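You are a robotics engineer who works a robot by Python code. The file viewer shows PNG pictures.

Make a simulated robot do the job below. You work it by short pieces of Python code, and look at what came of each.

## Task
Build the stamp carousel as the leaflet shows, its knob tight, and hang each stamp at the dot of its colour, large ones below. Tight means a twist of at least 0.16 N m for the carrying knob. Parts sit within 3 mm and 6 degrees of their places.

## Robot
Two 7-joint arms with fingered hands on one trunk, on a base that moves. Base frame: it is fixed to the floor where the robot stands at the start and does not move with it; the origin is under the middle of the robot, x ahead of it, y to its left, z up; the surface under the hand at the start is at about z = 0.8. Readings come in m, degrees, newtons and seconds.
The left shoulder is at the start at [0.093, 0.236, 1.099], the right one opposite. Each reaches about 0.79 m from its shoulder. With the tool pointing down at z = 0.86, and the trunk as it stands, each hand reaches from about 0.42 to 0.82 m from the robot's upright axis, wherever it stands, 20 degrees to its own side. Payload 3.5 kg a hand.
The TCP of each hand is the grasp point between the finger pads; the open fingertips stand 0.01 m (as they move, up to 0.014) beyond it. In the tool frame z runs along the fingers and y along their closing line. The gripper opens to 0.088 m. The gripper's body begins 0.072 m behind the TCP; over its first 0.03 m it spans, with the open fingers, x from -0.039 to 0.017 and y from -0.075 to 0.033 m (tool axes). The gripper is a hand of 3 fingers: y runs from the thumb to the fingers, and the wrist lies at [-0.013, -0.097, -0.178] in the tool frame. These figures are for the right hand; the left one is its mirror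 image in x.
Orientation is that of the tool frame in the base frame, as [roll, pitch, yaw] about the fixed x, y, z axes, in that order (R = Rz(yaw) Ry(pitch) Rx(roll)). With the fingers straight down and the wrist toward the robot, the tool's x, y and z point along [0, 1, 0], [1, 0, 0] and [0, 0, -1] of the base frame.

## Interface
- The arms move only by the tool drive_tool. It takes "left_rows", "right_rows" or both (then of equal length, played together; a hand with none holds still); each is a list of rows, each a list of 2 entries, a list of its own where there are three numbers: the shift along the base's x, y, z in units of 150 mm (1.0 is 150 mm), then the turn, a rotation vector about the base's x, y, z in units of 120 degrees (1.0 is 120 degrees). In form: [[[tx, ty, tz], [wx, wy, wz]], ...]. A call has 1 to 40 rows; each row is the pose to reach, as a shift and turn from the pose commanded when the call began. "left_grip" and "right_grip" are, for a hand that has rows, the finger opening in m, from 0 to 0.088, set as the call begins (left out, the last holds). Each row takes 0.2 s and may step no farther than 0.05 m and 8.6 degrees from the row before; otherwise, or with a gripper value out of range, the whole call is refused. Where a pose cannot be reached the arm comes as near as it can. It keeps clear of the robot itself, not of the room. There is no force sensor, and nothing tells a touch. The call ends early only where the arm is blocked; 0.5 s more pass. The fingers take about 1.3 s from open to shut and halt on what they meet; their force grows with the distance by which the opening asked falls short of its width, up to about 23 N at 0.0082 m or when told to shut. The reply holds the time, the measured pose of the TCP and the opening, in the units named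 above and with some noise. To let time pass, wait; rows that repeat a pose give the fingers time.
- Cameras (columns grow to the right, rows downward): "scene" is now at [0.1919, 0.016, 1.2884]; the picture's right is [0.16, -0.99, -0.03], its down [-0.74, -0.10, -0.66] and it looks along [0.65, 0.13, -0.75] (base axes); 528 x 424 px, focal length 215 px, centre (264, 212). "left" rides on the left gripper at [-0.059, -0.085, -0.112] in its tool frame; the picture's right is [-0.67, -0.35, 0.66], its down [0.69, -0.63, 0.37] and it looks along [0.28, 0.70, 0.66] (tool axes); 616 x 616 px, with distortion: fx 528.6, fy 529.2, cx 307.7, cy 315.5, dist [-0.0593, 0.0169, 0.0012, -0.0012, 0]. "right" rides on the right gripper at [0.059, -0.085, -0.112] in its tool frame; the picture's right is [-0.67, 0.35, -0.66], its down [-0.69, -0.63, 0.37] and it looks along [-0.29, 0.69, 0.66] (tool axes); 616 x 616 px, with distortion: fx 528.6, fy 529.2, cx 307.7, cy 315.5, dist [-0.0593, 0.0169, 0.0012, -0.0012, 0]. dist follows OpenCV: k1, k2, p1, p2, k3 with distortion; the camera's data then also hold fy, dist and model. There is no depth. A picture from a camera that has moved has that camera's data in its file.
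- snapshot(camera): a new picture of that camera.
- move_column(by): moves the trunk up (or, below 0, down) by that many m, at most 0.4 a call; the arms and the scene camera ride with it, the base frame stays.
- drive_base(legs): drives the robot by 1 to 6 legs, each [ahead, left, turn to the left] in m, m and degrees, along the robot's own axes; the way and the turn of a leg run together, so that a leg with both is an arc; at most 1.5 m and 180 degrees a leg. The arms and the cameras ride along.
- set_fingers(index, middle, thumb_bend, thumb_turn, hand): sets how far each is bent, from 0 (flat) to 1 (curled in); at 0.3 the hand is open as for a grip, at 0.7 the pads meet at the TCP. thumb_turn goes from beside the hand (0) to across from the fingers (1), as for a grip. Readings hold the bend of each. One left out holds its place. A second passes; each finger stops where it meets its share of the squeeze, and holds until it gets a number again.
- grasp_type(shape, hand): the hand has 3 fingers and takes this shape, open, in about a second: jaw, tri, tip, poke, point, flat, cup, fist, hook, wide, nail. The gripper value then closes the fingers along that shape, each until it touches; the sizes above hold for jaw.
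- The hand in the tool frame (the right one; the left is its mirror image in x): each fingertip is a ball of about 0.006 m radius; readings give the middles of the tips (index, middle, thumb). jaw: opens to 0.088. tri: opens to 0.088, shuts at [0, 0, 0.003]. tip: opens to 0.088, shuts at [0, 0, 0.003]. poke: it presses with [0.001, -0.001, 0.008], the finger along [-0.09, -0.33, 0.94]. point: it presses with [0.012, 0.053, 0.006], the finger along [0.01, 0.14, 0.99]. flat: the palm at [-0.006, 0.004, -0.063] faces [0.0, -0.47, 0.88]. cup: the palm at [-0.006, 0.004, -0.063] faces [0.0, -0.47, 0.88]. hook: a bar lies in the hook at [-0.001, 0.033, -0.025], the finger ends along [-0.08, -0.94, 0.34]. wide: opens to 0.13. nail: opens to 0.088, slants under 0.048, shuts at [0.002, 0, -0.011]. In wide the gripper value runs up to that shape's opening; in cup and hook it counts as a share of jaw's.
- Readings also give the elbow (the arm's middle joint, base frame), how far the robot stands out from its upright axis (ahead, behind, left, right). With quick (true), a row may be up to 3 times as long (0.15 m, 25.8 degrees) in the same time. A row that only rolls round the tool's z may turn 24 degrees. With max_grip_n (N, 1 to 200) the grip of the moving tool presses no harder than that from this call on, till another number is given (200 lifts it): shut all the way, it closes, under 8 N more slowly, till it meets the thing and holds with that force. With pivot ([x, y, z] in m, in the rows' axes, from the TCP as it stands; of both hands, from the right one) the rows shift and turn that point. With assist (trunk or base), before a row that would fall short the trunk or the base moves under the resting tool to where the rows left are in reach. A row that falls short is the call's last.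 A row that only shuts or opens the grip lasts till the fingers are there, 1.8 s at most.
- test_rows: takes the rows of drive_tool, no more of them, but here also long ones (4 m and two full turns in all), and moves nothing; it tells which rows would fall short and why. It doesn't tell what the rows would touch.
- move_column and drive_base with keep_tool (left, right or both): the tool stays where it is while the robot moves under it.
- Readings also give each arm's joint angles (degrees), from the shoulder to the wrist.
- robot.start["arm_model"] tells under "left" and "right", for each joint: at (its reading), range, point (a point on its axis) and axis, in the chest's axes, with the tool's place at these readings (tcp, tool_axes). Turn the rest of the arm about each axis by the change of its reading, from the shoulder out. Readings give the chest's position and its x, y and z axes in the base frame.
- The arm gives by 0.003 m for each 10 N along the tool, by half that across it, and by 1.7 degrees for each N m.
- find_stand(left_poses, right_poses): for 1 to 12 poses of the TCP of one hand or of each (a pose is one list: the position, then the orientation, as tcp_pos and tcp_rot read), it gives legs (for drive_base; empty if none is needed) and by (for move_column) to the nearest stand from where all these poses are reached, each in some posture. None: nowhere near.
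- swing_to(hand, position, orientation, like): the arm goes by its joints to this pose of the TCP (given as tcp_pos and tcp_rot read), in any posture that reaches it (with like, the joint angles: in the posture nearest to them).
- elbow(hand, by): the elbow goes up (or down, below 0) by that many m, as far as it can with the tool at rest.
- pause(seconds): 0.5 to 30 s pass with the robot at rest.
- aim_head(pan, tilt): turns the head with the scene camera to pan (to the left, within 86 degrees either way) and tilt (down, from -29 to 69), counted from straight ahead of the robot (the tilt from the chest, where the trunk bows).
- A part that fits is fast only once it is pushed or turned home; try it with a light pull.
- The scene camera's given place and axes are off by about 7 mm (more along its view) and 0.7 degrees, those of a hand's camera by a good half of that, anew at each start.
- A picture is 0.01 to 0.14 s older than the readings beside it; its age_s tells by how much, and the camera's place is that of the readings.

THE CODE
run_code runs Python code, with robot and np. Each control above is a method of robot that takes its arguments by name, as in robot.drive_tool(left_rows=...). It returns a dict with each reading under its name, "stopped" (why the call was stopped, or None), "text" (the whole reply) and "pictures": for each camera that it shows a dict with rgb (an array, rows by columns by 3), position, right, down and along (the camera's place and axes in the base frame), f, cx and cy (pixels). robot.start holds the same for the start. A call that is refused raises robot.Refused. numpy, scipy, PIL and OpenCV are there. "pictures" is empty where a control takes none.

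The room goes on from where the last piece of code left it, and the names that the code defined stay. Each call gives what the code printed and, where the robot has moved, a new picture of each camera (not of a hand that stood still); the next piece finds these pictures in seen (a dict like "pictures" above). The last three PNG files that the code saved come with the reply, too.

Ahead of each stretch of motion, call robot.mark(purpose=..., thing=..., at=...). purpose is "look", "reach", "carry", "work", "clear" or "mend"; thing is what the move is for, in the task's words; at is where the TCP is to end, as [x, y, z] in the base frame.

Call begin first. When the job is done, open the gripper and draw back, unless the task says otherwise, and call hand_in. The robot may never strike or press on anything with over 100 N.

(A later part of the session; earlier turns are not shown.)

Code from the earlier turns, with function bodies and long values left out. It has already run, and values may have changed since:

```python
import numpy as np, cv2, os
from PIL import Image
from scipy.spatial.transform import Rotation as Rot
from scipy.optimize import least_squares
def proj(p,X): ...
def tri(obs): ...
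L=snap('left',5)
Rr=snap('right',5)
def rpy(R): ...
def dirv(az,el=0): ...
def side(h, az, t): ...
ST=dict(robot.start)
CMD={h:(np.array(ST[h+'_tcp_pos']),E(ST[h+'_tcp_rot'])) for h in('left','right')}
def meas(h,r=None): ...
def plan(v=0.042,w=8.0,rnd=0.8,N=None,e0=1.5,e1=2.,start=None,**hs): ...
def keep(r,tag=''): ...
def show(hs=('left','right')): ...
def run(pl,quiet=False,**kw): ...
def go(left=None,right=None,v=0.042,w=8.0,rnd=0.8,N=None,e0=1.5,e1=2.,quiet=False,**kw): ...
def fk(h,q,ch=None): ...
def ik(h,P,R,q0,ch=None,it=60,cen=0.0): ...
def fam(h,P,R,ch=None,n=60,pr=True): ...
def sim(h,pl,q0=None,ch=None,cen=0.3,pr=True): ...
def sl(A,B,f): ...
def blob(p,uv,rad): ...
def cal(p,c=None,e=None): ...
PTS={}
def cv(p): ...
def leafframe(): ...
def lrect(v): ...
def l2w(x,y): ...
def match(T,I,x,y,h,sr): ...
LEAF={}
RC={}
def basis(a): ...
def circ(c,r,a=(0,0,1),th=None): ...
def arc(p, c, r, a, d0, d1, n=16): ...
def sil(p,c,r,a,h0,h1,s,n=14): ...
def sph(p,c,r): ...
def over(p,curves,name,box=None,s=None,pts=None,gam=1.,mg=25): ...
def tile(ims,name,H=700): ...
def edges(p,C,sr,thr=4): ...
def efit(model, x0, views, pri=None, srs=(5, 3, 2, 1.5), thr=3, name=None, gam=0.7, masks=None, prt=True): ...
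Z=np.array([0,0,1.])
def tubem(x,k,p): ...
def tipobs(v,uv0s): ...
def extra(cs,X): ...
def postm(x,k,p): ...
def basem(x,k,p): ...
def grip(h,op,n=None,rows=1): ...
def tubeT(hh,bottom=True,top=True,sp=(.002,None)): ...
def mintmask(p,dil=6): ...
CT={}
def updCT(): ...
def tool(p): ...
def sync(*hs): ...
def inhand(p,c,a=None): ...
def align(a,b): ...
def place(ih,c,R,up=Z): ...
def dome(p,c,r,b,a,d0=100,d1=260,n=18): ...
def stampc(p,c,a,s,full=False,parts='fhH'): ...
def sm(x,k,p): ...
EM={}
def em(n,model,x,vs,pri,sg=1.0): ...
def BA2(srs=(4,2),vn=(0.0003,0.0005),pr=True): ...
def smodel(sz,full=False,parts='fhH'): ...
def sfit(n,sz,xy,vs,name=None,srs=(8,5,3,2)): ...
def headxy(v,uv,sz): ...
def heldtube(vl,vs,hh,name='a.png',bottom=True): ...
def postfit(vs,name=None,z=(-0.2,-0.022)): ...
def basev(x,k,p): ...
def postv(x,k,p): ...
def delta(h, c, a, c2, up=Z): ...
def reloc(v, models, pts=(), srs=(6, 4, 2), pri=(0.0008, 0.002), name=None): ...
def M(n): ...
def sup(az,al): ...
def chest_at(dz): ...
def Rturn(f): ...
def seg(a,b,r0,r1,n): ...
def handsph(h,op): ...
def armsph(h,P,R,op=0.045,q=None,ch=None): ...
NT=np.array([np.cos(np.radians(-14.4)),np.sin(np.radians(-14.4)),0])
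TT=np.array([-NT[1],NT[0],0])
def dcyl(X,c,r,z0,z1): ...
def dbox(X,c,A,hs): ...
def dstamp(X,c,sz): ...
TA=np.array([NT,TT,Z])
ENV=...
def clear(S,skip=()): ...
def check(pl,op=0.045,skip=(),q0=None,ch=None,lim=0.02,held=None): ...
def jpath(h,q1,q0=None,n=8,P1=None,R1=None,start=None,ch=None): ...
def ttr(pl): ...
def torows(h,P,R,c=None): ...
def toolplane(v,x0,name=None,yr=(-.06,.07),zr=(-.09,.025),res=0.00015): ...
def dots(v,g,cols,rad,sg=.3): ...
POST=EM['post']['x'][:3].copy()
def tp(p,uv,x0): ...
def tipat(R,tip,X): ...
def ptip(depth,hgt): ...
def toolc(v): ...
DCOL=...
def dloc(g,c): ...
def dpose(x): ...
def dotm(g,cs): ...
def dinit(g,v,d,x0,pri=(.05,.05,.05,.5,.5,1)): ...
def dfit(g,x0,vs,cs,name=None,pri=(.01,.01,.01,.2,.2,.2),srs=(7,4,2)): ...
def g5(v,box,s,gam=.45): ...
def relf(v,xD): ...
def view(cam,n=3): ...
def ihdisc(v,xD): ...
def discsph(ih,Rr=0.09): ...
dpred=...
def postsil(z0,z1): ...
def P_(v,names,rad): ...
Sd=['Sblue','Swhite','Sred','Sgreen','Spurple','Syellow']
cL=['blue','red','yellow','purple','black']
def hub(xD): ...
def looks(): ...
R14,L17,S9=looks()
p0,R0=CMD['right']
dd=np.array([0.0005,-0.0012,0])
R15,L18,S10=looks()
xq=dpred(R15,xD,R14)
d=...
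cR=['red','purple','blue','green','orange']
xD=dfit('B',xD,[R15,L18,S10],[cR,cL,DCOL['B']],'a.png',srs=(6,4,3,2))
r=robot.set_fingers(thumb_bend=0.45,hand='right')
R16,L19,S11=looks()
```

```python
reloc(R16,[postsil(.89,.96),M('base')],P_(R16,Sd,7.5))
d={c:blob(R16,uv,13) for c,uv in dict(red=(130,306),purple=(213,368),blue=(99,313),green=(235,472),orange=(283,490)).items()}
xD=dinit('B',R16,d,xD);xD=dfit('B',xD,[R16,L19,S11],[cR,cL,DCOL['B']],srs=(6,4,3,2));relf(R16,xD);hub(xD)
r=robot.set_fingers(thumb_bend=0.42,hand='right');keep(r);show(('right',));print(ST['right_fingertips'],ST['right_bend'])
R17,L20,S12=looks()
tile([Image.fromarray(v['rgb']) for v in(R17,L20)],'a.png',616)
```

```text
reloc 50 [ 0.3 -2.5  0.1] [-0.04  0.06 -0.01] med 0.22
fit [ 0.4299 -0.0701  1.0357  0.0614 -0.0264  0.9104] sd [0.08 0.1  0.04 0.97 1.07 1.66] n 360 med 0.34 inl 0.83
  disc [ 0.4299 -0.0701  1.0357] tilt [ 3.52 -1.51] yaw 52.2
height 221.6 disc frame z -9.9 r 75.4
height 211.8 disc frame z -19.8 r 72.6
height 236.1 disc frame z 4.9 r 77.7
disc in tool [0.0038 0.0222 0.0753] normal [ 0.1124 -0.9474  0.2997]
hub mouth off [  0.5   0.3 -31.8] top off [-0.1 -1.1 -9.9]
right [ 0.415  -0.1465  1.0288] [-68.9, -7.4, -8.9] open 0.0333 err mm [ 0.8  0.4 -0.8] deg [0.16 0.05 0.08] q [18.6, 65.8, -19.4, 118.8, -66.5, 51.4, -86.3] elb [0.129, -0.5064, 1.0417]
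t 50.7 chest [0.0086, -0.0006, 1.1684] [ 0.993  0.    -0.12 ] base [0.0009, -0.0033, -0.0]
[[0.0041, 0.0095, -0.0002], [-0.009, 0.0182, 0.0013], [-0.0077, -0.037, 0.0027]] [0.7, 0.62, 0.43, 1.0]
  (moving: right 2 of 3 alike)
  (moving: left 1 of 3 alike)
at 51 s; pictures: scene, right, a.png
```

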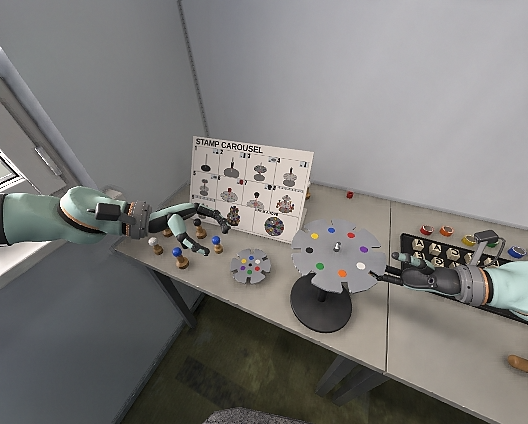

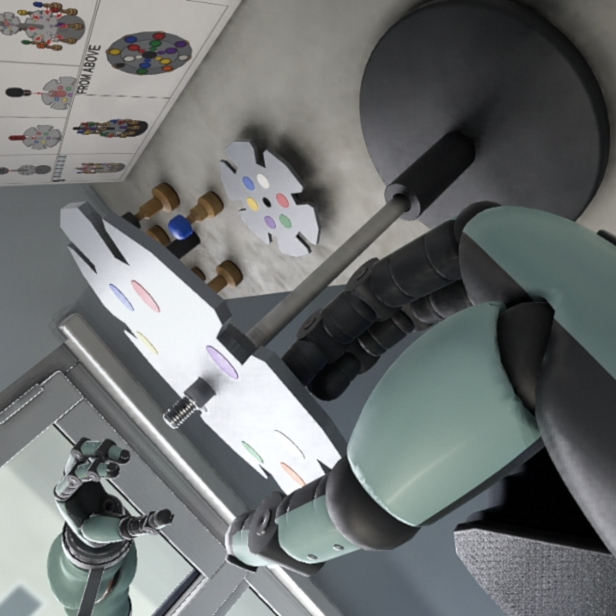

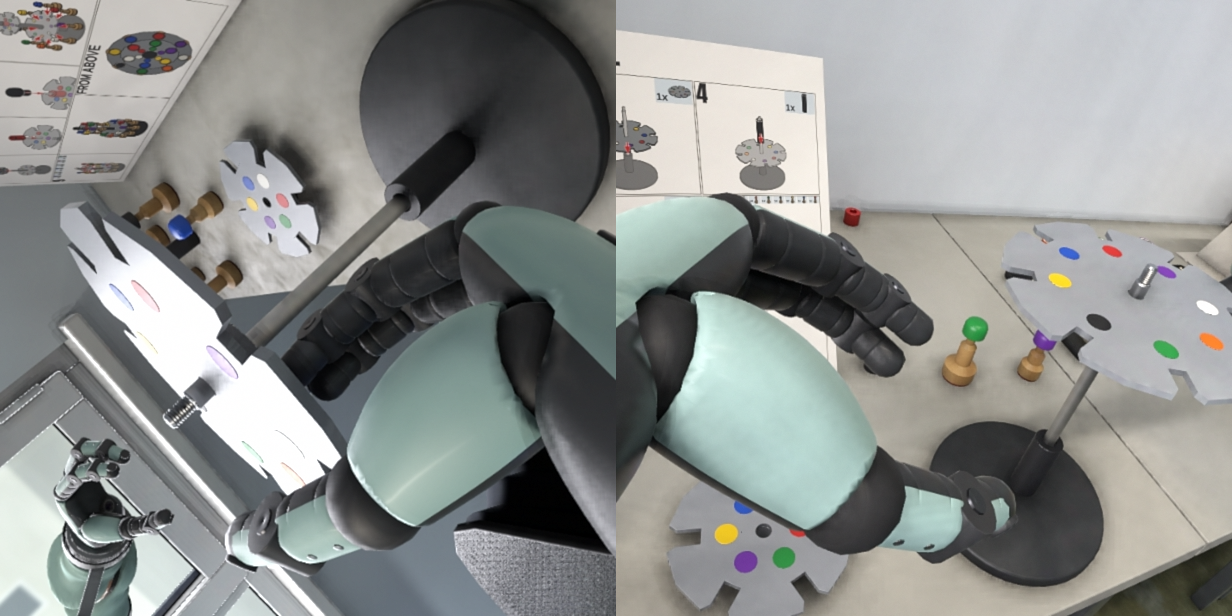

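```python
p0,R0=CMD['right'];tg=p0-[0,0,0.128]
pl=plan(right=[(tg,None)],v=0.012,e0=2,e1=3);ok=ttr(pl);check(pl,.03)
if ok:
    robot.mark(purpose='carry',thing='large disc',at=tg.tolist())
    r=run(pl);R18,L21,S13=looks()
    tile([Image.fromarray(v['rgb']) for v in(R18,L21)],'a.png',616)
```

```text
14 rows: every row is in reach
right 14 rows ikerr 0.0000 margin [ 80.  76. 120.  26.  93. 108.  65.] end [  14.   53.  -27.  103.  -71.   56. -107.] {}
14 rows
right [ 0.4144 -0.1464  0.901 ] [-68.9, -7.4, -8.9] open 0.0333 err mm [ 0.2  0.5 -0.6] deg [0.16 0.05 0.08] q [14.2, 53.9, -27.8, 103.5, -68.9, 55.0, -107.5] elb [0.1152, -0.4717, 0.9785]
t 54.0 chest [0.0085, -0.0005, 1.1684] [ 0.993  0.    -0.119] base [0.0009, -0.0033, -0.0]
  (moving: right 1 of 3 alike)
  (moving: left 1 of 3 alike)
at 54 s; pictures: scene, right, a.png
```

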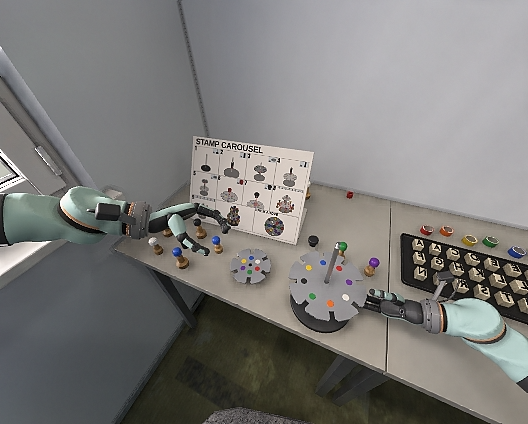

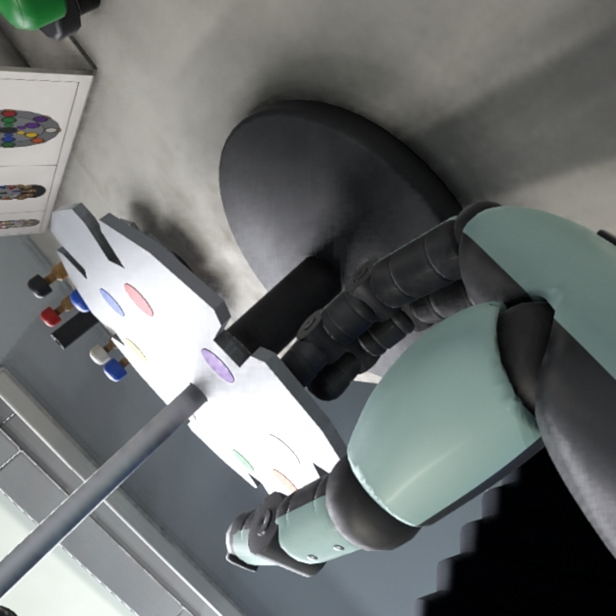

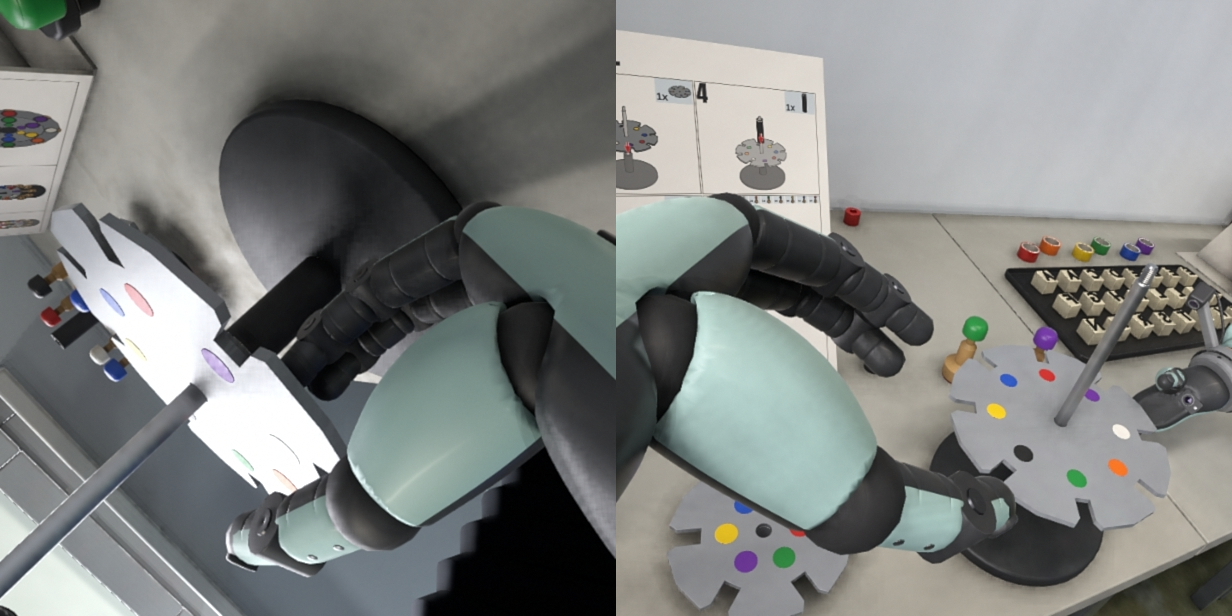

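```python
R18,L21,S13=looks()
d={c:blob(L21,uv,10) for c,uv in dict(red=(431,375),blue=(393,380),yellow=(380,411),black=(407,453),green=(461,478),orange=(502,467),white=(505,431)).items()}
xD=dinit('B',L21,d,[*POST[:2],.9,0,0,.9],pri=(.003,.003,.05,.1,.1,1));xD=dfit('B',xD,[L21,S13],[list(d),DCOL['B']],srs=(4,3,2));hub(xD)
ENV['discB']=lambda X:dcyl(X,POST,.09,.896,.901)
TLx=EM['tubeL']['x']
res=[]
for az in range(-70,20,10):
    for t_ in(30,35,40):
        for zz in(.866,.871):
            G=side('left',az,t_);g=np.array([TLx[0],TLx[1],zz]);c={}
            for b in(0,.015,.03,.05):
                for n,v in clear(armsph('left',g-b*dirv(az,-50),G,.044),skip=('tubeL',)).items(): c[n]=min(c.get(n,9),v)
            n=min(c,key=c.get);res.append((round(c[n]*1e3,1),az,t_,zz,n))
print(sorted(res)[::-1][:14])
def campose(h,P,R):
    t,Rc=CT[h];M_=(R*Rc).as_matrix();p=dict(L if h=='left' else Rr);p.pop('e',None);p.update(position=np.array(P)+R.apply(t),right=M_[:,0],down=M_[:,1],along=M_[:,2]);return cal(p)
for az,al,P1 in((55,-15,[.375,-.215,1.07]),(60,-20,[.38,-.22,1.06]),(70,-22,[.40,-.23,1.06])):
    print(proj(campose('right',P1,sup(az,al)),[POST,POST+[0,0,.1],POST-[0,0,.14],PTS['Sh']]).round().tolist())
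```

```text
(moving: right 1 of 3 alike)
  (moving: left 2 of 3 alike)
fit [ 0.4313 -0.0695  0.9008 -0.0052  0.0004  0.896 ] sd [0.1  0.21 0.19 1.99 2.12 1.84] n 300 med 0.26 inl 0.97
  disc [ 0.4313 -0.0695  0.9008] tilt [-0.29  0.02] yaw 51.3
hub mouth off [   1.4   -0.6 -166.8] top off [   1.4   -0.5 -144.8]
[(np.float64(24.5), -70, 40, 0.871, 'Lblue'), (np.float64(24.5), -70, 40, 0.866, 'Lblue'), (np.float64(22.3), -70, 35, 0.871, 'sill'), (np.float64(22.2), -60, 40, 0.871, 'Lblue'), (np.float64(22.0), -60, 35, 0.871, 'Lblue'), (np.float64(21.5), -60, 40, 0.866, 'Lblue'), (np.float64(19.6), -50, 40, 0.871, 'Lblue'), (np.float64(18.6), 0, 40, 0.871, 'Lblue'), (np.float64(18.5), -50, 35, 0.871, 'Lblue'), (np.float64(18.3), 10, 40, 0.871, 'Lblue'), (np.float64(18.2), -60, 35, 0.866, 'Swhite'), (np.float64(18.2), -70, 35, 0.866, 'Swhite'), (np.float64(17.6), -40, 40, 0.871, 'Lblue'), (np.float64(17.4), -50, 40, 0.866, 'Lblue')]
[[223.0, 425.0], [103.0, 590.0], [340.0, 263.0], [301.0, 300.0]]
[[216.0, 413.0], [93.0, 571.0], [344.0, 249.0], [302.0, 269.0]]
[[213.0, 399.0], [90.0, 550.0], [343.0, 239.0], [282.0, 234.0]]
at 54 s; pictures: none, as the robot has not moved
```

```python
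print('sill',tri([(cv(0),(98,163)),(cv(6),(139,219))]),tri([(cv(0),(80,155)),(cv(6),(125,214))]))
X=tri([(cv(0),(98,163)),(cv(6),(139,219))])[0];print(X@NT,X@TT)
sync('left');p0,R0=CMD['right'];fR=R0.apply(Z)*[1,1,0];fR/=np.linalg.norm(fR)
wr=[(p0-[0,0,.006],None,0.15),(p0-[0,0,.004]-0.055*fR,None,0.6),([.385,-.235,1.0],sup(66,-20)),([.38,-.225,1.06],sup(60,-20))]
G=side('left',-50,35);g=np.array([TLx[0],TLx[1],0.869])-0.001*dirv(-50)
pre=g-0.05*dirv(-50,-50)
wl=[([0.47,0.36,1.0],side('left',-62,35)),(pre,G)]
pl=plan(left=wl,right=wr,v=0.035);ok=ttr(pl);check(pl,{'left':.046,'right':.06})
Q,_=sim('left',pl);print(Q.round(0))
fam('left',pre,G);
```

```text
sill (array([0.6115, 0.5628, 0.9578]), [array([ 0.3, -0.4]), array([-0.3,  0.3])]) (array([0.6138, 0.609 , 0.9765]), [array([-0.3,  0.4]), array([ 0.3, -0.3])])
0.4523520437585171 0.6971902412093607
12 rows: every row is in reach
left 12 rows ikerr 0.0002 margin [ 69.  37.  37.  15.  33. 138.  27.] end [ 64.  91. -97. 104. 131.  26.  22.] {}
right 12 rows ikerr 0.0000 margin [ 51.  71. 119.  10.  94. 102.  59.] end [-15.  76.  10. 134. -61.  34. -66.] {}
sim err max 0.0002 min margin [ 69.  37.  37.  15.  33. 138.  27.] end [ 64.  91. -97. 104. 131.  26.  22.]
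[[ 101.  100. -110.  129.   -1.   21.  145.]
 [  98.  103. -110.  129.    1.   18.  145.]
 [  93.  106. -107.  128.    5.   14.  142.]
 [  86.  108. -102.  127.   16.   11.  135.]
 [  78.  109.  -97.  126.   38.    8.  115.]
 [  72.  110.  -93.  124.   79.    7.   76.]
 [  69.  109.  -92.  122.  113.    9.   43.]
 [  67.  106.  -93.  119.  127.   14.   28.]
 [  66.  102.  -95.  115.  130.   18.   24.]
 [  65.   97.  -96.  109.  131.   23.   22.]
 [  65.   93.  -97.  105.  131.   25.   22.]
 [  64.   91.  -97.  104.  131.   26.   22.]]
    -1 [ 20.  11.  39. 103.  63. -81.  53.] [0.14 0.31 0.88]
    -1 [  9.  33.  18. 102.  65. -59.  66.] [0.09 0.41 0.92]
    -1 [ 24.  86. -45. 103.  -2. -17. 165.] [0.12 0.53 1.13]
    -1 [ 100.   82. -147.  102.  -41.  -42. -115.] [0.22 0.48 1.25]
    1 [   8.   34.   17.  102. -146.   57. -143.] [0.09 0.41 0.92]
    1 [ 93.   6. 135. 103. 129. 109.  93.] [0.36 0.2  1.13]
    1 [ 27.  87. -50. 103. 164.  18. -17.] [0.12 0.53 1.14]
    1 [  95.   85. -138.  103.  119.   38.   39.] [0.21 0.5  1.24]
at 54 s; pictures: scene
```

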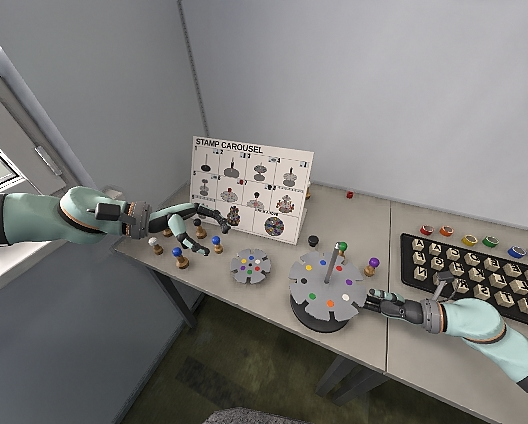

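```python
ENV['sill']=lambda X:dbox(X,NT*-.15+TT*.76+Z*.95,TA,np.array([.62,.09,.03]))
pre=g-0.075*dirv(-50,-55)
def jcheck(h,q1,op=.046,q0=None,skip=(),ch=None,held=None,n=25):
    q0=np.array(ST[h+'_joint angles'] if q0 is None else q0,float);best={};Ps=[]
    for f in np.linspace(0,1,n):
        q=q0+(np.array(q1)-q0)*f;p,Rm=fk(h,q,ch)[:2];Ps.append(p);S=armsph(h,p,Rot.from_matrix(Rm),op,q,ch)
        for k,d in clear(S,skip).items():
            if d<best.get(k,(9,))[0]: best[k]=(d,round(f,2))
    print({k:(round(float(d)*1e3),f) for k,(d,f) in best.items() if d<.05});return np.array(Ps)
q1,e=ik('left',pre,G,[12,45,5,105,60,-50,80]);print(q1.round(0),e,fk('left',q1)[2][3])
print(jcheck('left',q1)[::3])
pl=plan(right=wr,v=0.035);ttr(pl);check(pl,.06)
```

```text
[  4.  49.  10. 104.  65. -48.  78.] 6.541177097451099e-05 [0.0717 0.4694 0.9704]
{'tubeL': (47, np.float64(1.0))}
[[0.3871 0.1587 1.0716]
 [0.426  0.1382 1.072 ]
 [0.4621 0.12   1.0743]
 [0.4969 0.1133 1.0768]
 [0.5304 0.1264 1.0752]
 [0.5593 0.1644 1.0628]
 [0.5756 0.2279 1.0343]
 [0.5684 0.3118 0.9884]
 [0.5269 0.4071 0.9304]]
11 rows: every row is in reach
right 11 rows ikerr 0.0000 margin [ 51.  70. 119.  10.  94. 103.  59.] end [-15.  77.  10. 134. -61.  34. -66.] {}
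at 54 s; pictures: scene
```

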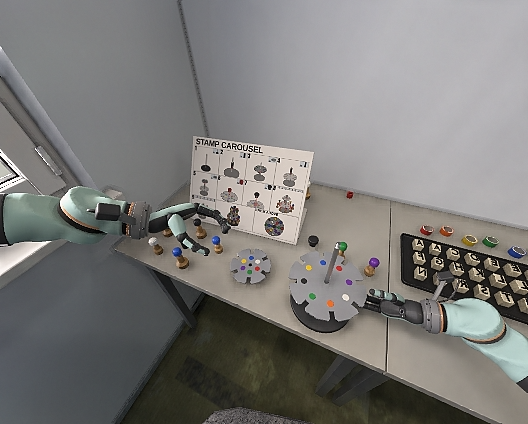

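```python
robot.mark(purpose='clear',thing='large disc',at=[.38,-.225,1.06])
r=run(pl,right_grip=0.06)
robot.mark(purpose='reach',thing='long spacer',at=g.tolist())
def swing(h,P,R,q):
    r=robot.swing_to(hand=h,position=[float(a) for a in P],orientation=[float(a) for a in rpy(R)],like=[float(a) for a in q]);keep(r)
    if r['stopped']: print('STOPPED',r['stopped'])
    CMD[h]=(np.array(P,float),R);show((h,));return r
r=swing('left',pre,G,q1)
L22=view('left');R19=view('right');S14=view('scene')
xt=efit(lambda x,k,p:tubeT(.09)([*x,0,0],k,p),TLx,[cv(L22)],pri=[.005,.005,.001],srs=(8,5,3,2),name='a.png');print((xt-TLx)*1e3)
```

```text
11 rows
right [ 0.3813 -0.2252  1.0599] [-69.9, 0.0, -30.0] open 0.0584 err mm [ 1.3 -0.2 -0.1] deg [ 0.09 -0.05  0.  ] q [-16.8, 80.8, 9.4, 133.4, -51.7, 30.3, -73.0] elb [0.0244, -0.5399, 1.1212]
t 56.5 chest [0.0081, -0.0008, 1.1681] [ 0.993  0.    -0.119] base [0.0009, -0.0033, -0.0]
left [0.525  0.4083 0.9293] [-179.7, 54.9, 130.5] open 0.0476 err mm [-1.9  1.2 -1.1] deg [-0.03  0.2   0.25] q [3.9, 50.3, 9.0, 105.0, 64.5, -47.3, 79.4] elb [0.0698, 0.474, 0.9746]
t 59.4 chest [0.0059, 0.0004, 1.1686] [ 0.993  0.    -0.118] base [0.0009, -0.0033, -0.0]
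  (moving: left 2 of 3 alike)
  (moving: right 1 of 3 alike)
fit [0.5555 0.3731 0.8893] sd [0.18 0.05 0.23] n 87 med 0.23 inl 0.90
[ 0.2693 -0.2209  0.1246]
at 59 s; pictures: scene, right, left, a.png
```

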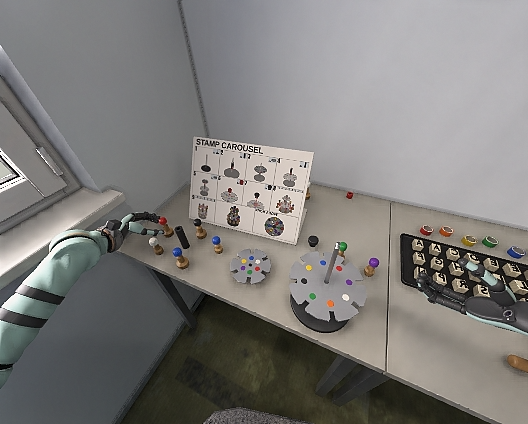

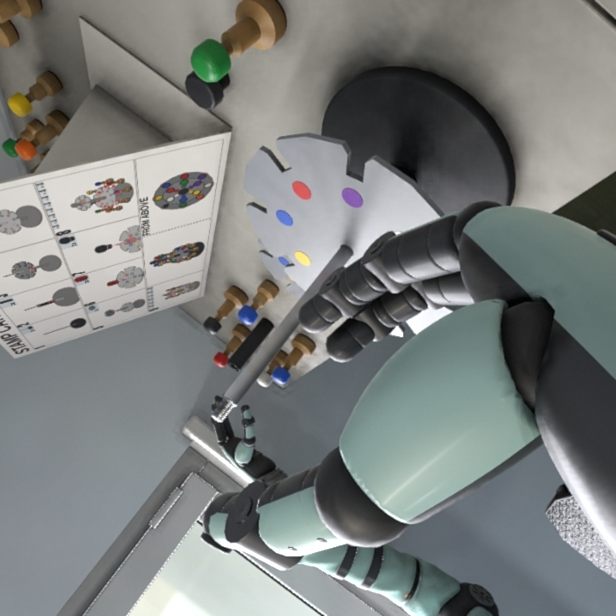

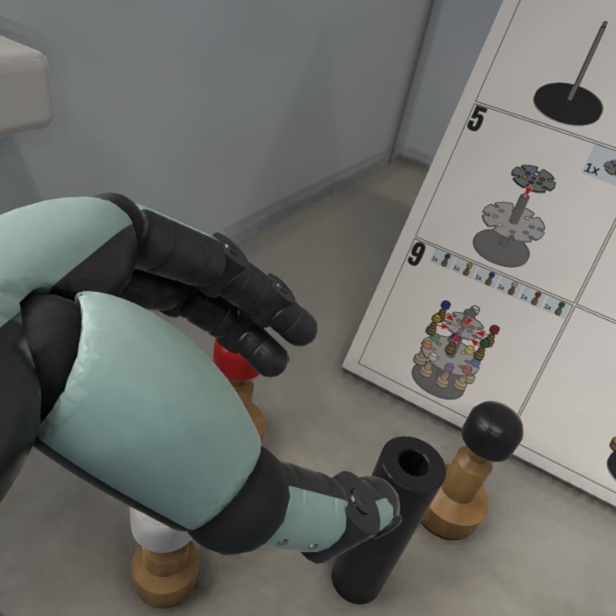

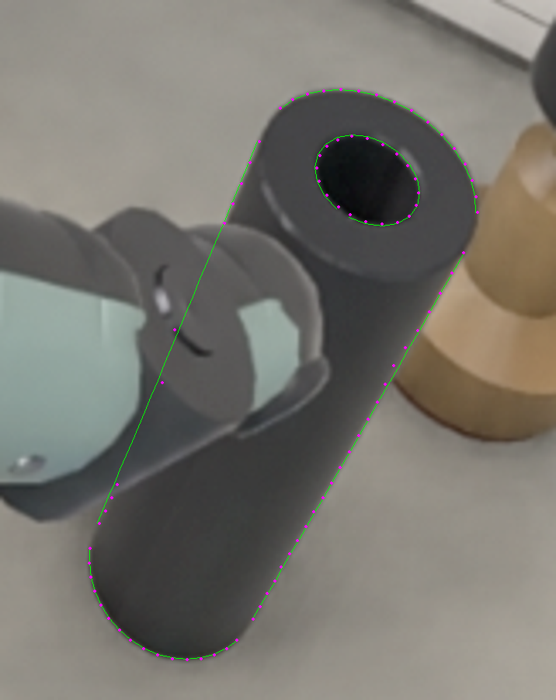

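```python
def toolm(v): # mean of the two pose readings
    t,R=tool(v);t2,R2=meas(v['cam'],v['st']);return (t+t2)/2,sl(R,R2,.5)
def moveto(h,v,P,R):
    # commanded pose that brings the tool, as seen in view v, to P,R
    t,Rt=tool(v);p,Rc=CMD[h];return p+(np.array(P)-t),R
g=np.array([xt[0],xt[1],0.869])-0.001*dirv(-50)+0.002*dirv(40)
tg,_=moveto('left',L22,g,G)
pl=plan(left=[(tg-0.025*dirv(-50,-45),G),(tg,G)],v=0.022,e1=2.5);check(pl,.046,lim=.03)
r=run(pl);L23=view('left')
xt2=efit(lambda x,k,p:tubeT(.09)([*x,0,0],k,p),xt,[cv(L23)],pri=[.005,.005,.001],srs=(8,5,3,2),name='a.png');print((xt2-xt)*1e3,inhand(L23,xt2-[0,0,.02])[0]*1e3)
```

```text
left 6 rows ikerr 0.0000 margin [ 71.  63. 139.  41. 100. 117.  94.] end [ 10.  40.   3.  95.  56. -43.  73.] {'tubeL': (9, 4), 'Lblue': (18, 5), 'Swhite': (21, 5)}
6 rows
left [0.5553 0.3737 0.8686] [-179.7, 54.9, 130.3] open 0.0476 err mm [-1.1 -0.2 -0.3] deg [-0.03  0.2   0.05] q [9.4, 41.4, 2.1, 96.7, 55.0, -41.8, 75.2] elb [0.0995, 0.44, 0.9403]
t 60.8 chest [0.0061, 0.0002, 1.1686] [ 0.993  0.    -0.118] base [0.0009, -0.0033, -0.0]
fit [0.5543 0.3729 0.8888] sd [0.12 0.04 0.12] n 74 med 0.29 inl 0.84
[-1.1937 -0.2196 -0.4639] [-0.2286 -2.071   0.5412]
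at 61 s; pictures: scene, left, a.png
```

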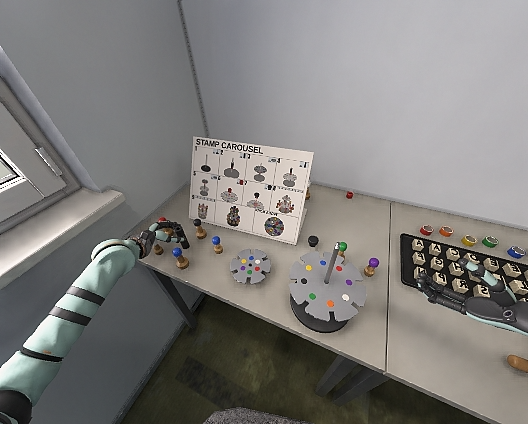

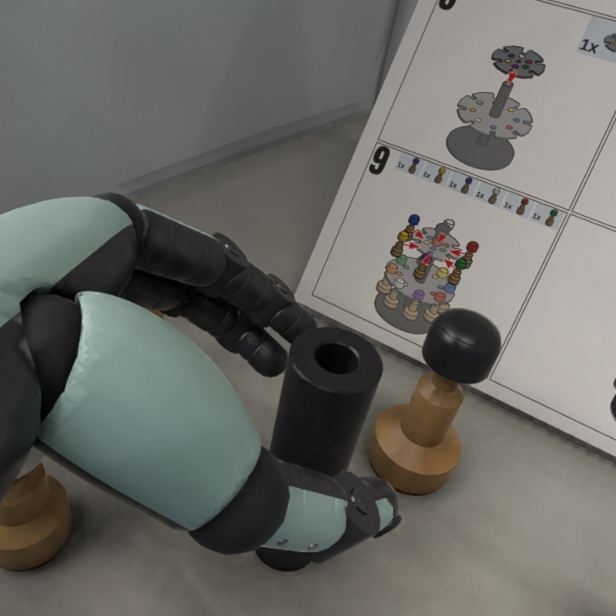

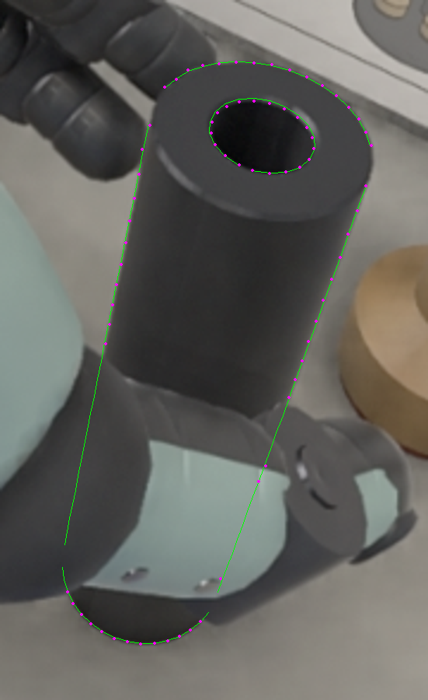

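```python
r=grip('left',0.0,11);L24=view('left')
x4=efit(tubeT(.09),[*(xt2-0.001*dirv(40)),0,0],[cv(L24)],pri=[.01,.01,.001,.1,.1],srs=(12,8,5,3,2),name='b.png');print(np.degrees(x4[3:]),(x4[:3]-xt2)*1e3)
if 0.012<ST['left_opening']<0.026 and np.abs(x4[3:]).max()<0.12:
    IH=inhand(L24,x4[:3],[x4[3],x4[4],1]);ENV.pop('tubeL')
    tg,Rg=place(IH,POST+[0.001,0,0.09+0.012],side('left',-85,35));p0=CMD['left'][0]
    pl=plan(left=[(p0+[0,0,0.12],None),([0.49,0.12,1.12],side('left',-72,35)),(tg+[0,0.02,0.012],Rg),(tg,Rg)],v=0.04,e1=3)
    tsph=lambda IH,hh:seg(IH[0]-.006*IH[1],IH[0]-(hh-.008)*IH[1],.013,.013,8)
    ok=ttr(pl);check(pl,.018,held={'left':tsph(IH,.09)})
    if ok:
        robot.mark(purpose='carry',thing='long spacer',at=tg.tolist())
        r=run(pl);L25=view('left');R20=view('right');S15=view('scene')
```

```text
t 62.5 opening 0.017 [[-0.0053, 0.012, 0.0033], [0.0088, 0.0125, 0.0031], [0.0004, -0.0178, 0.0019]] None
fit [ 0.554   0.3723  0.889  -0.0009  0.0028] sd [0.29 0.05 0.23 2.24 0.88] n 80 med 0.19 inl 0.85
[-0.0532  0.1615] [-0.2871 -0.5735  0.1248]
18 rows: every row is in reach
left 18 rows ikerr 0.0000 margin [ 76.  43. 116.  12.  90.  56.  36.] end [  59.   20.  -30.  127.   66. -108.  134.] {'table': (7, 0), 'post': (7, 17)}
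18 rows
left [ 0.4342 -0.0677  1.1279] [-179.9, 54.6, 95.4] open 0.0159 err mm [ 0.6 -0.1  0.2] deg [ 0.15 -0.    0.32] q [64.8, 28.2, -36.8, 128.6, 66.2, -101.7, 141.2] elb [0.3336, 0.3098, 1.0534]
t 67.1 chest [0.0086, -0.0005, 1.1689] [ 0.993  0.    -0.119] base [0.0009, -0.0033, -0.0]
  (moving: left 2 of 3 alike)
at 67 s; pictures: scene, left, b.png
```

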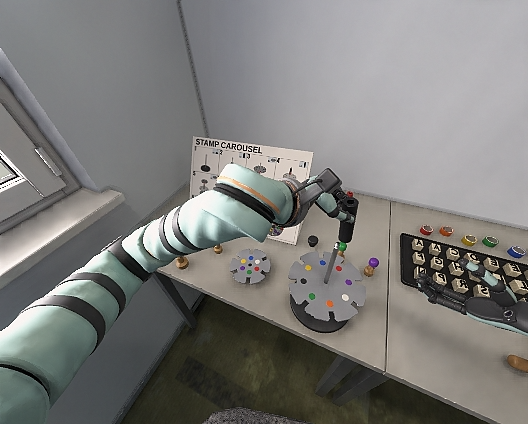

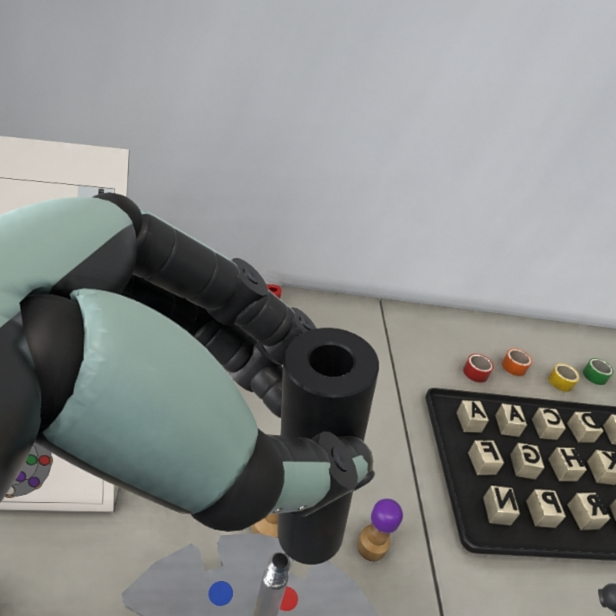

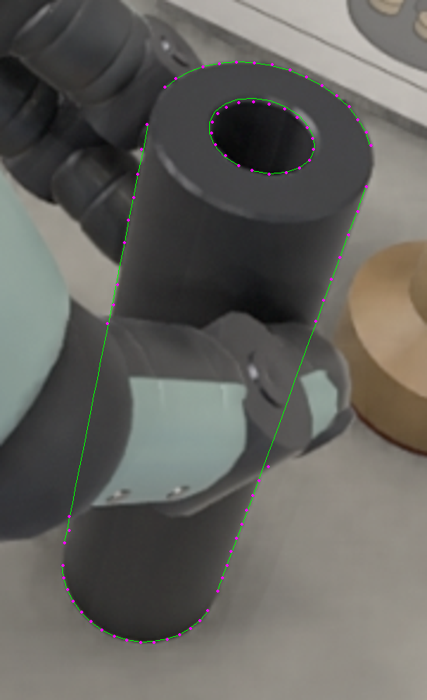

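```python
def leafP(v,sr=10):
    I,m=lrect(v['id']);out=[];sc=v['cam']=='scene'
    for n,(rv,x,y) in LEAF.items():
        if n not in PTS or not m[max(0,y-30):y+31,max(0,x-30):x+31].all(): continue
        g=RC[rv][0]; g=cv2.GaussianBlur(g,(0,0),2.5 if sc else 1.)
        mt=match(g[y-26:y+27,x-26:x+27],I,x,y,26,sr)
        if mt and mt[2]>0.87: out.append((PTS[n],proj(cv(v),l2w(mt[0],mt[1]))))
    return out
L25=view('left');R20=view('right');S15=view('scene')
lp=leafP(R20);print(len(lp));reloc(R20,[M('st_Lgreen')],lp)
lp=leafP(S15);print(len(lp));reloc(S15,[],lp+P_(S15,Sd,2.8),pri=(.0005,.001))
xD=dfit('B',xD,[R20,S15],[['red','purple','blue','yellow'],['yellow','black','green','orange','white','purple','red']],srs=(5,3,2))
def Dm(g,x,cs): return lambda p:dotm(g,cs)(x,0,p)
reloc(L25,[M('st_Spurple'),Dm('B',xD,['blue'])],[(PTS['TR'],np.array([129.5,149.5])),(PTS['BR'],np.array([113.5,511.5]))][:0])
def pm(x,k,p): return [sil(p,np.array([x[0],x[1],POST[2]]),.005,Z,-.13,-.018,s,30) for s in(1,-1)]+([arc(p,np.array([x[0],x[1],POST[2]]),.0035,Z,110,250)] if p['cam']=='left' else [])
xp=efit(pm,POST[:2],[cv(v) for v in(L25,R20,S15)],pri=[.005,.005],name='b.png')
t,R=tool(L25);c=t+R.apply(IH[0]);
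def tinit(v,uvtop,uvbot,hh,c):
    p=cv(v)
    def res(x):
        a=np.array([x[3],x[4],1]);a/=np.linalg.norm(a);return np.r_[proj(p,x[:3])-uvtop,proj(p,x[:3]-hh*a)-uvbot,(x[:3]-c)/.002,x[3:]/.1]
    return least_squares(res,[*c,0,0]).x
x0=tinit(L25,(331,360),(311,538),.09,c)
x5=efit(tubeT(.09),x0,[cv(v) for v in(L25,R20,S15)],pri=[.01,.01,.01,.1,.1],srs=(12,8,5,3,2),name='a.png');print(np.degrees(x5[3:]))
```

```text
(moving: left 1 of 3 alike)
16
reloc 71 [ 1.7 -3.  -1.8] [-0.06 -0.03 -0.04] med 0.22
14
reloc 72 [-0.  -0.  -0.1] [ 0.01 -0.01 -0.  ] med 0.15
fit [ 0.4298 -0.0696  0.9013  0.0047  0.0047  0.9003] sd [0.1  0.17 0.18 2.24 3.75 2.05] n 220 med 0.17 inl 0.99
  disc [ 0.4298 -0.0696  0.9013] tilt [0.27 0.27] yaw 51.6
reloc 70 [ 0.6 -0.5  0.4] [ 0.07  0.01 -0.05] med 0.16
fit [ 0.4296 -0.0692] sd [0.06 0.06] n 141 med 0.13 inl 0.88
fit [ 0.4316 -0.0693  1.1477 -0.01    0.1158] sd [0.07 0.05 0.06 1.02 0.9 ] n 251 med 0.24 inl 0.76
[-0.5718  6.6326]
at 67 s; pictures: b.png, a.png
```

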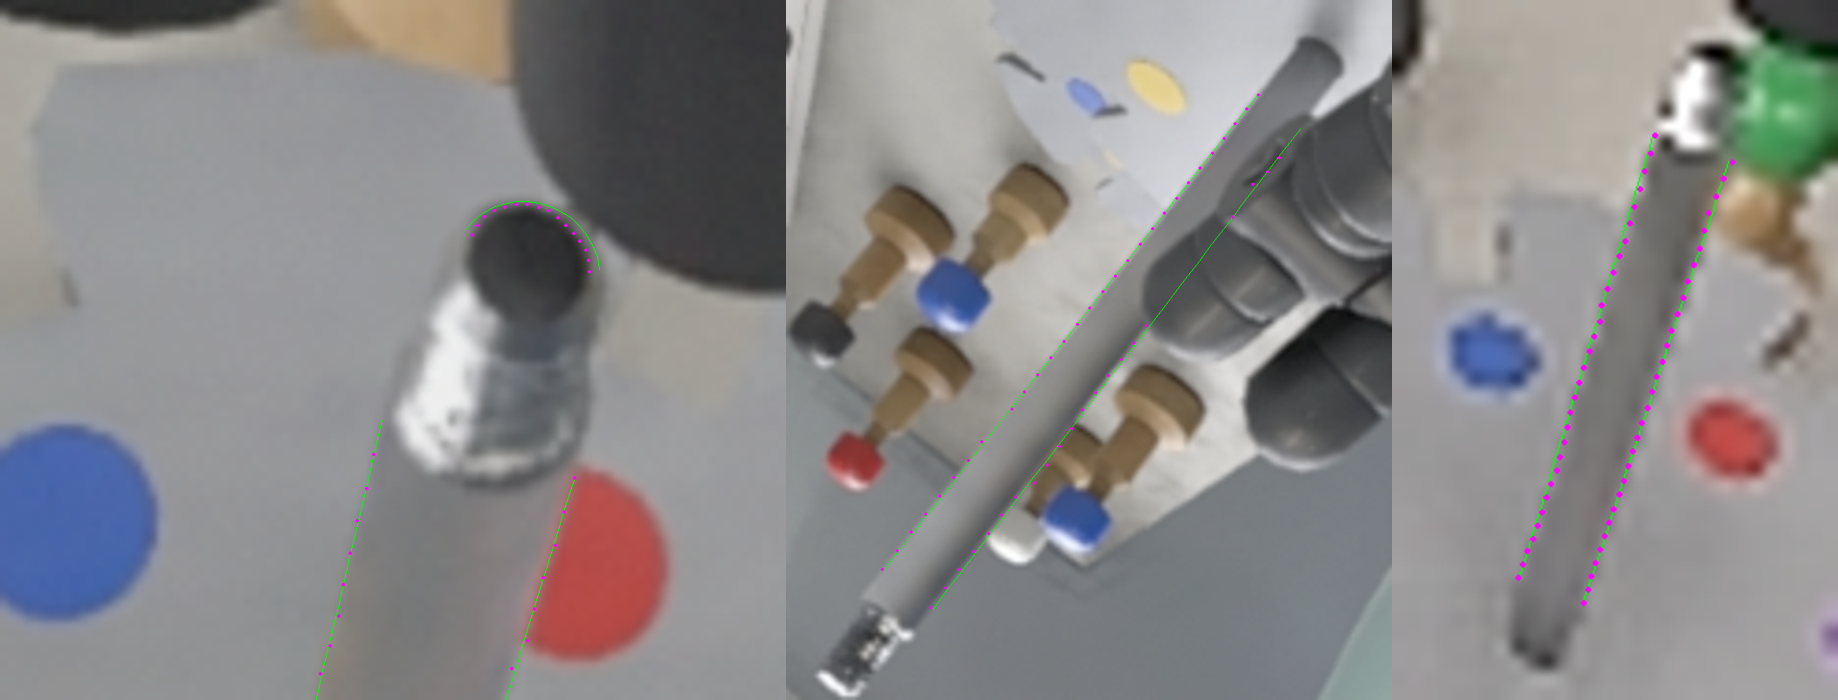

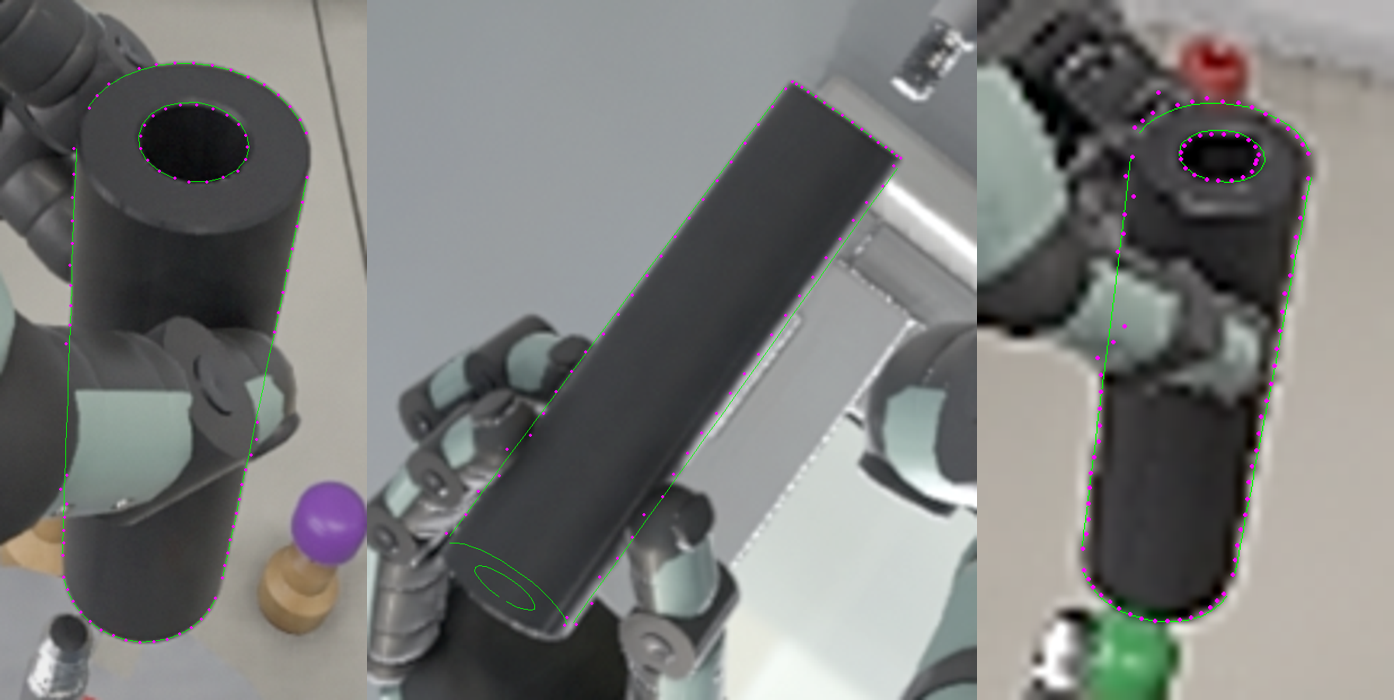

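```python
POST[:2]=[0.4298,-0.0691]
tg,Rg=delta('left',x5[:3],[x5[3],x5[4],1],POST+[0,0,0.09+0.004])
IH=inhand(L25,x5[:3],[x5[3],x5[4],1])
r=go(left=[(tg,Rg)],N=4)
L26=view('left');R21=view('right');S16=view('scene')
reloc(R21,[M('st_Lgreen'),postsil(.92,1.025)],leafP(R21));S16['e']=S15['e']
reloc(L26,[M('st_Spurple'),Dm('B',xD,['blue']),postsil(.92,1.02)])
x6=heldtube(L26,[L26,R21,S16],.09)
```

```text
4 rows
left [ 0.4318 -0.0655  1.1195] [-179.8, 48.2, 95.0] open 0.0161 err mm [ 0.2 -0.5 -0.4] deg [-0.09  0.06 -0.16] q [68.1, 28.8, -38.2, 127.7, 72.2, -107.7, 142.4] elb [0.3405, 0.3037, 1.0682]
t 68.3 chest [0.0086, -0.0004, 1.1689] [ 0.993  0.    -0.119] base [0.0009, -0.0033, -0.0]
  (moving: left 2 of 3 alike)
  (moving: right 2 of 3 alike)
reloc 74 [ 1.8 -2.9 -1.8] [-0.05 -0.04 -0.06] med 0.25
reloc 73 [-0.5  0.4  0. ] [-0.1  -0.06 -0.01] med 0.19
fit [ 0.4293 -0.0676  1.1399  0.0011  0.0099] sd [0.09 0.06 0.08 1.09 0.84] n 256 med 0.25 inl 0.70
top off [-0.5  1.5 94.3] bottom off [-0.6  0.6  4.3] tilt [0.1 0.6]
at 68 s; pictures: scene, left, a.png
```

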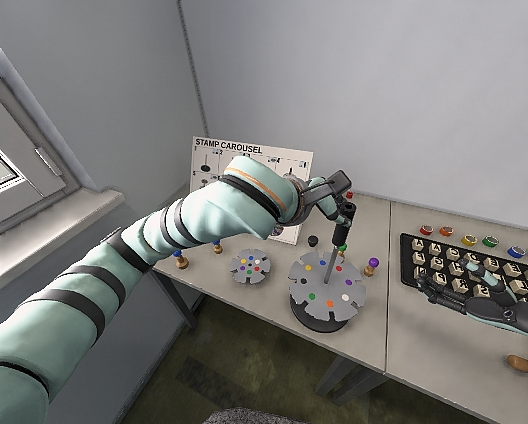

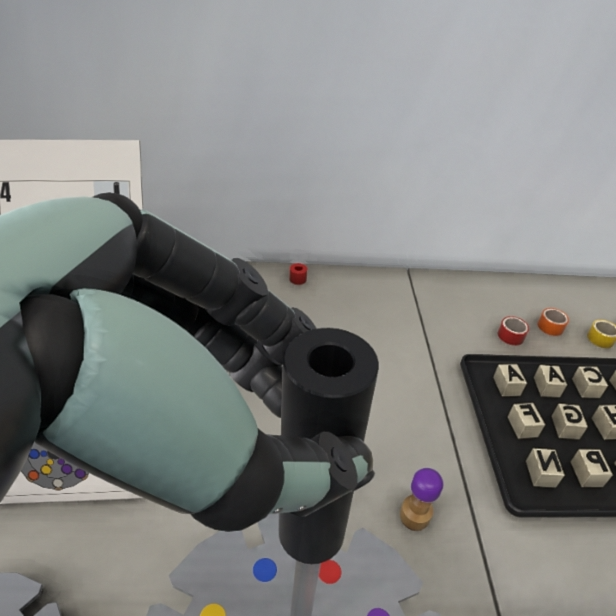

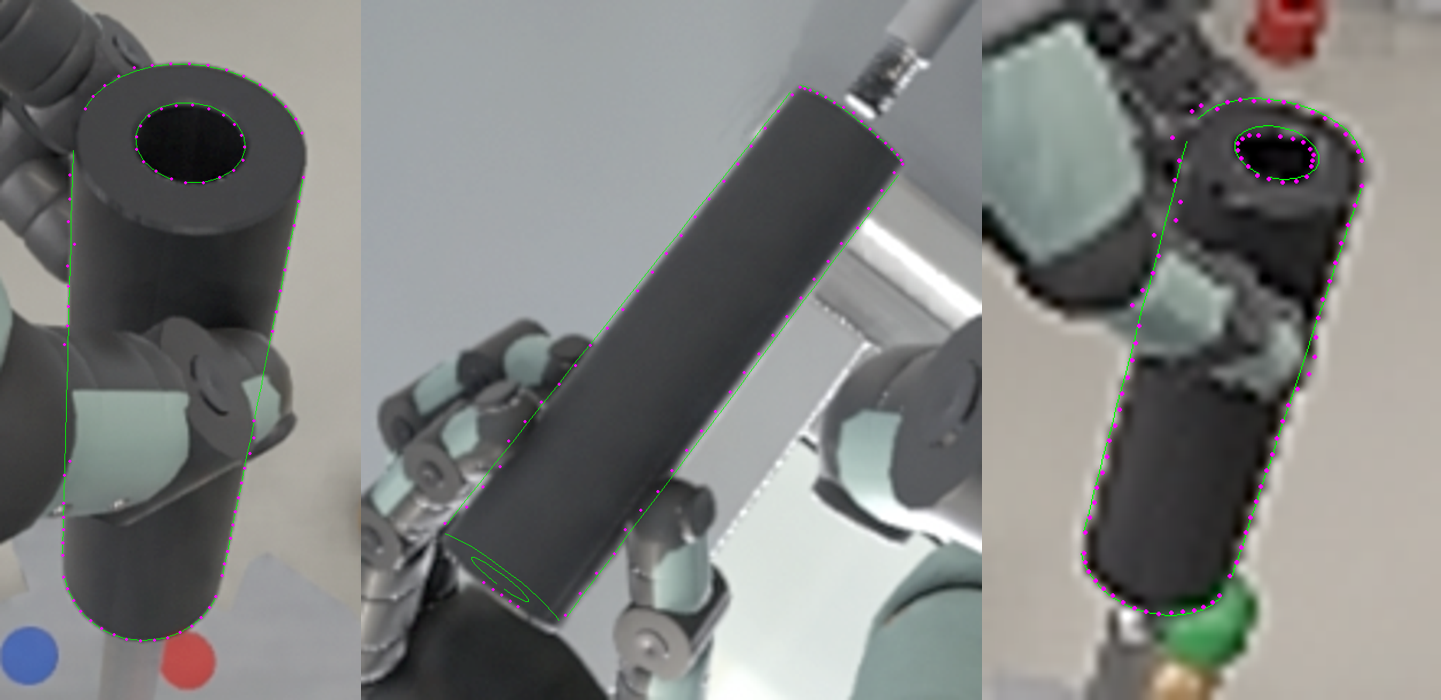

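```python
tg,Rg=delta('left',x6[:3],[x6[3],x6[4],1],POST+[0,0,0.09+0.002])
r=go(left=[(tg,Rg,0.3),(tg-[0,0,0.045],Rg)],v=0.010,rnd=0.3,e0=1,e1=.5)
L27=view('left',1)
chg=np.abs(cv2.GaussianBlur(L27['rgb'][335:420,290:372].astype(float),(0,0),2)-cv2.GaussianBlur(L26['rgb'][335:420,290:372].astype(float),(0,0),2)).mean()
t,R=tool(L27);c=t+R.apply(IH[0]);x7=efit(tubeT(.09),[*c,0,0],[cv(L27)],pri=[.002,.002,.004,.05,.05],srs=(10,6,3,2));slip=(inhand(L27,x7[:3])[0]-IH[0])*1e3;print('slip',slip,chg)
if abs(meas('left')[0][2]-CMD['left'][0][2])<0.003 and np.linalg.norm(slip)<3.5:
    tg2=tg-[0,0,POST[2]+0.092-0.9916]
    r=go(left=[(tg2,None)],v=0.018,e0=1,e1=3.5)
    L28=view('left');R22=view('right');R22['e']=R21['e']
    x8=heldtube(L28,[L28,R22],.09);print(x8)
```

```text
7 rows
left [ 0.4306 -0.0662  1.071 ] [-179.9, 47.6, 95.0] open 0.0152 err mm [-1.6  0.1 -1.6] deg [-0.05  0.11 -0.08] q [61.1, 28.2, -42.2, 128.3, 62.9, -102.6, 138.2] elb [0.3195, 0.3128, 1.0328]
t 70.2 chest [0.0086, -0.0004, 1.1689] [ 0.993  0.    -0.119] base [0.0009, -0.0033, -0.0]
fit [ 0.4304 -0.0673  1.0903 -0.0115  0.0227] sd [0.23 0.11 0.24 1.73 1.11] n 90 med 0.18 inl 0.79
slip [ 0.7422 -0.785  -0.8102] 6.174255481089355
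8 rows
left [ 0.4316 -0.0653  0.9733] [-179.7, 47.6, 95.2] open 0.0152 err mm [-0.6  1.   1.7] deg [-0.06  0.25 -0.03] q [47.7, 28.0, -49.9, 124.7, 42.8, -86.3, 128.5] elb [0.2744, 0.3273, 0.9737]
t 72.1 chest [0.0085, -0.0003, 1.1689] [ 0.993  0.    -0.119] base [0.0009, -0.0033, -0.0]
  (moving: right 1 of 3 alike)
fit [ 0.4293 -0.0689  0.993  -0.      0.0072] sd [0.09 0.06 0.08 1.11 0.94] n 166 med 0.44 inl 0.73
top off [ -0.5   0.2 -52.6] bottom off [  -0.5   -0.5 -142.6] tilt [-0.   0.4]
[ 0.4293 -0.0689  0.993  -0.      0.0072]
at 72 s; pictures: scene, left, a.png
```

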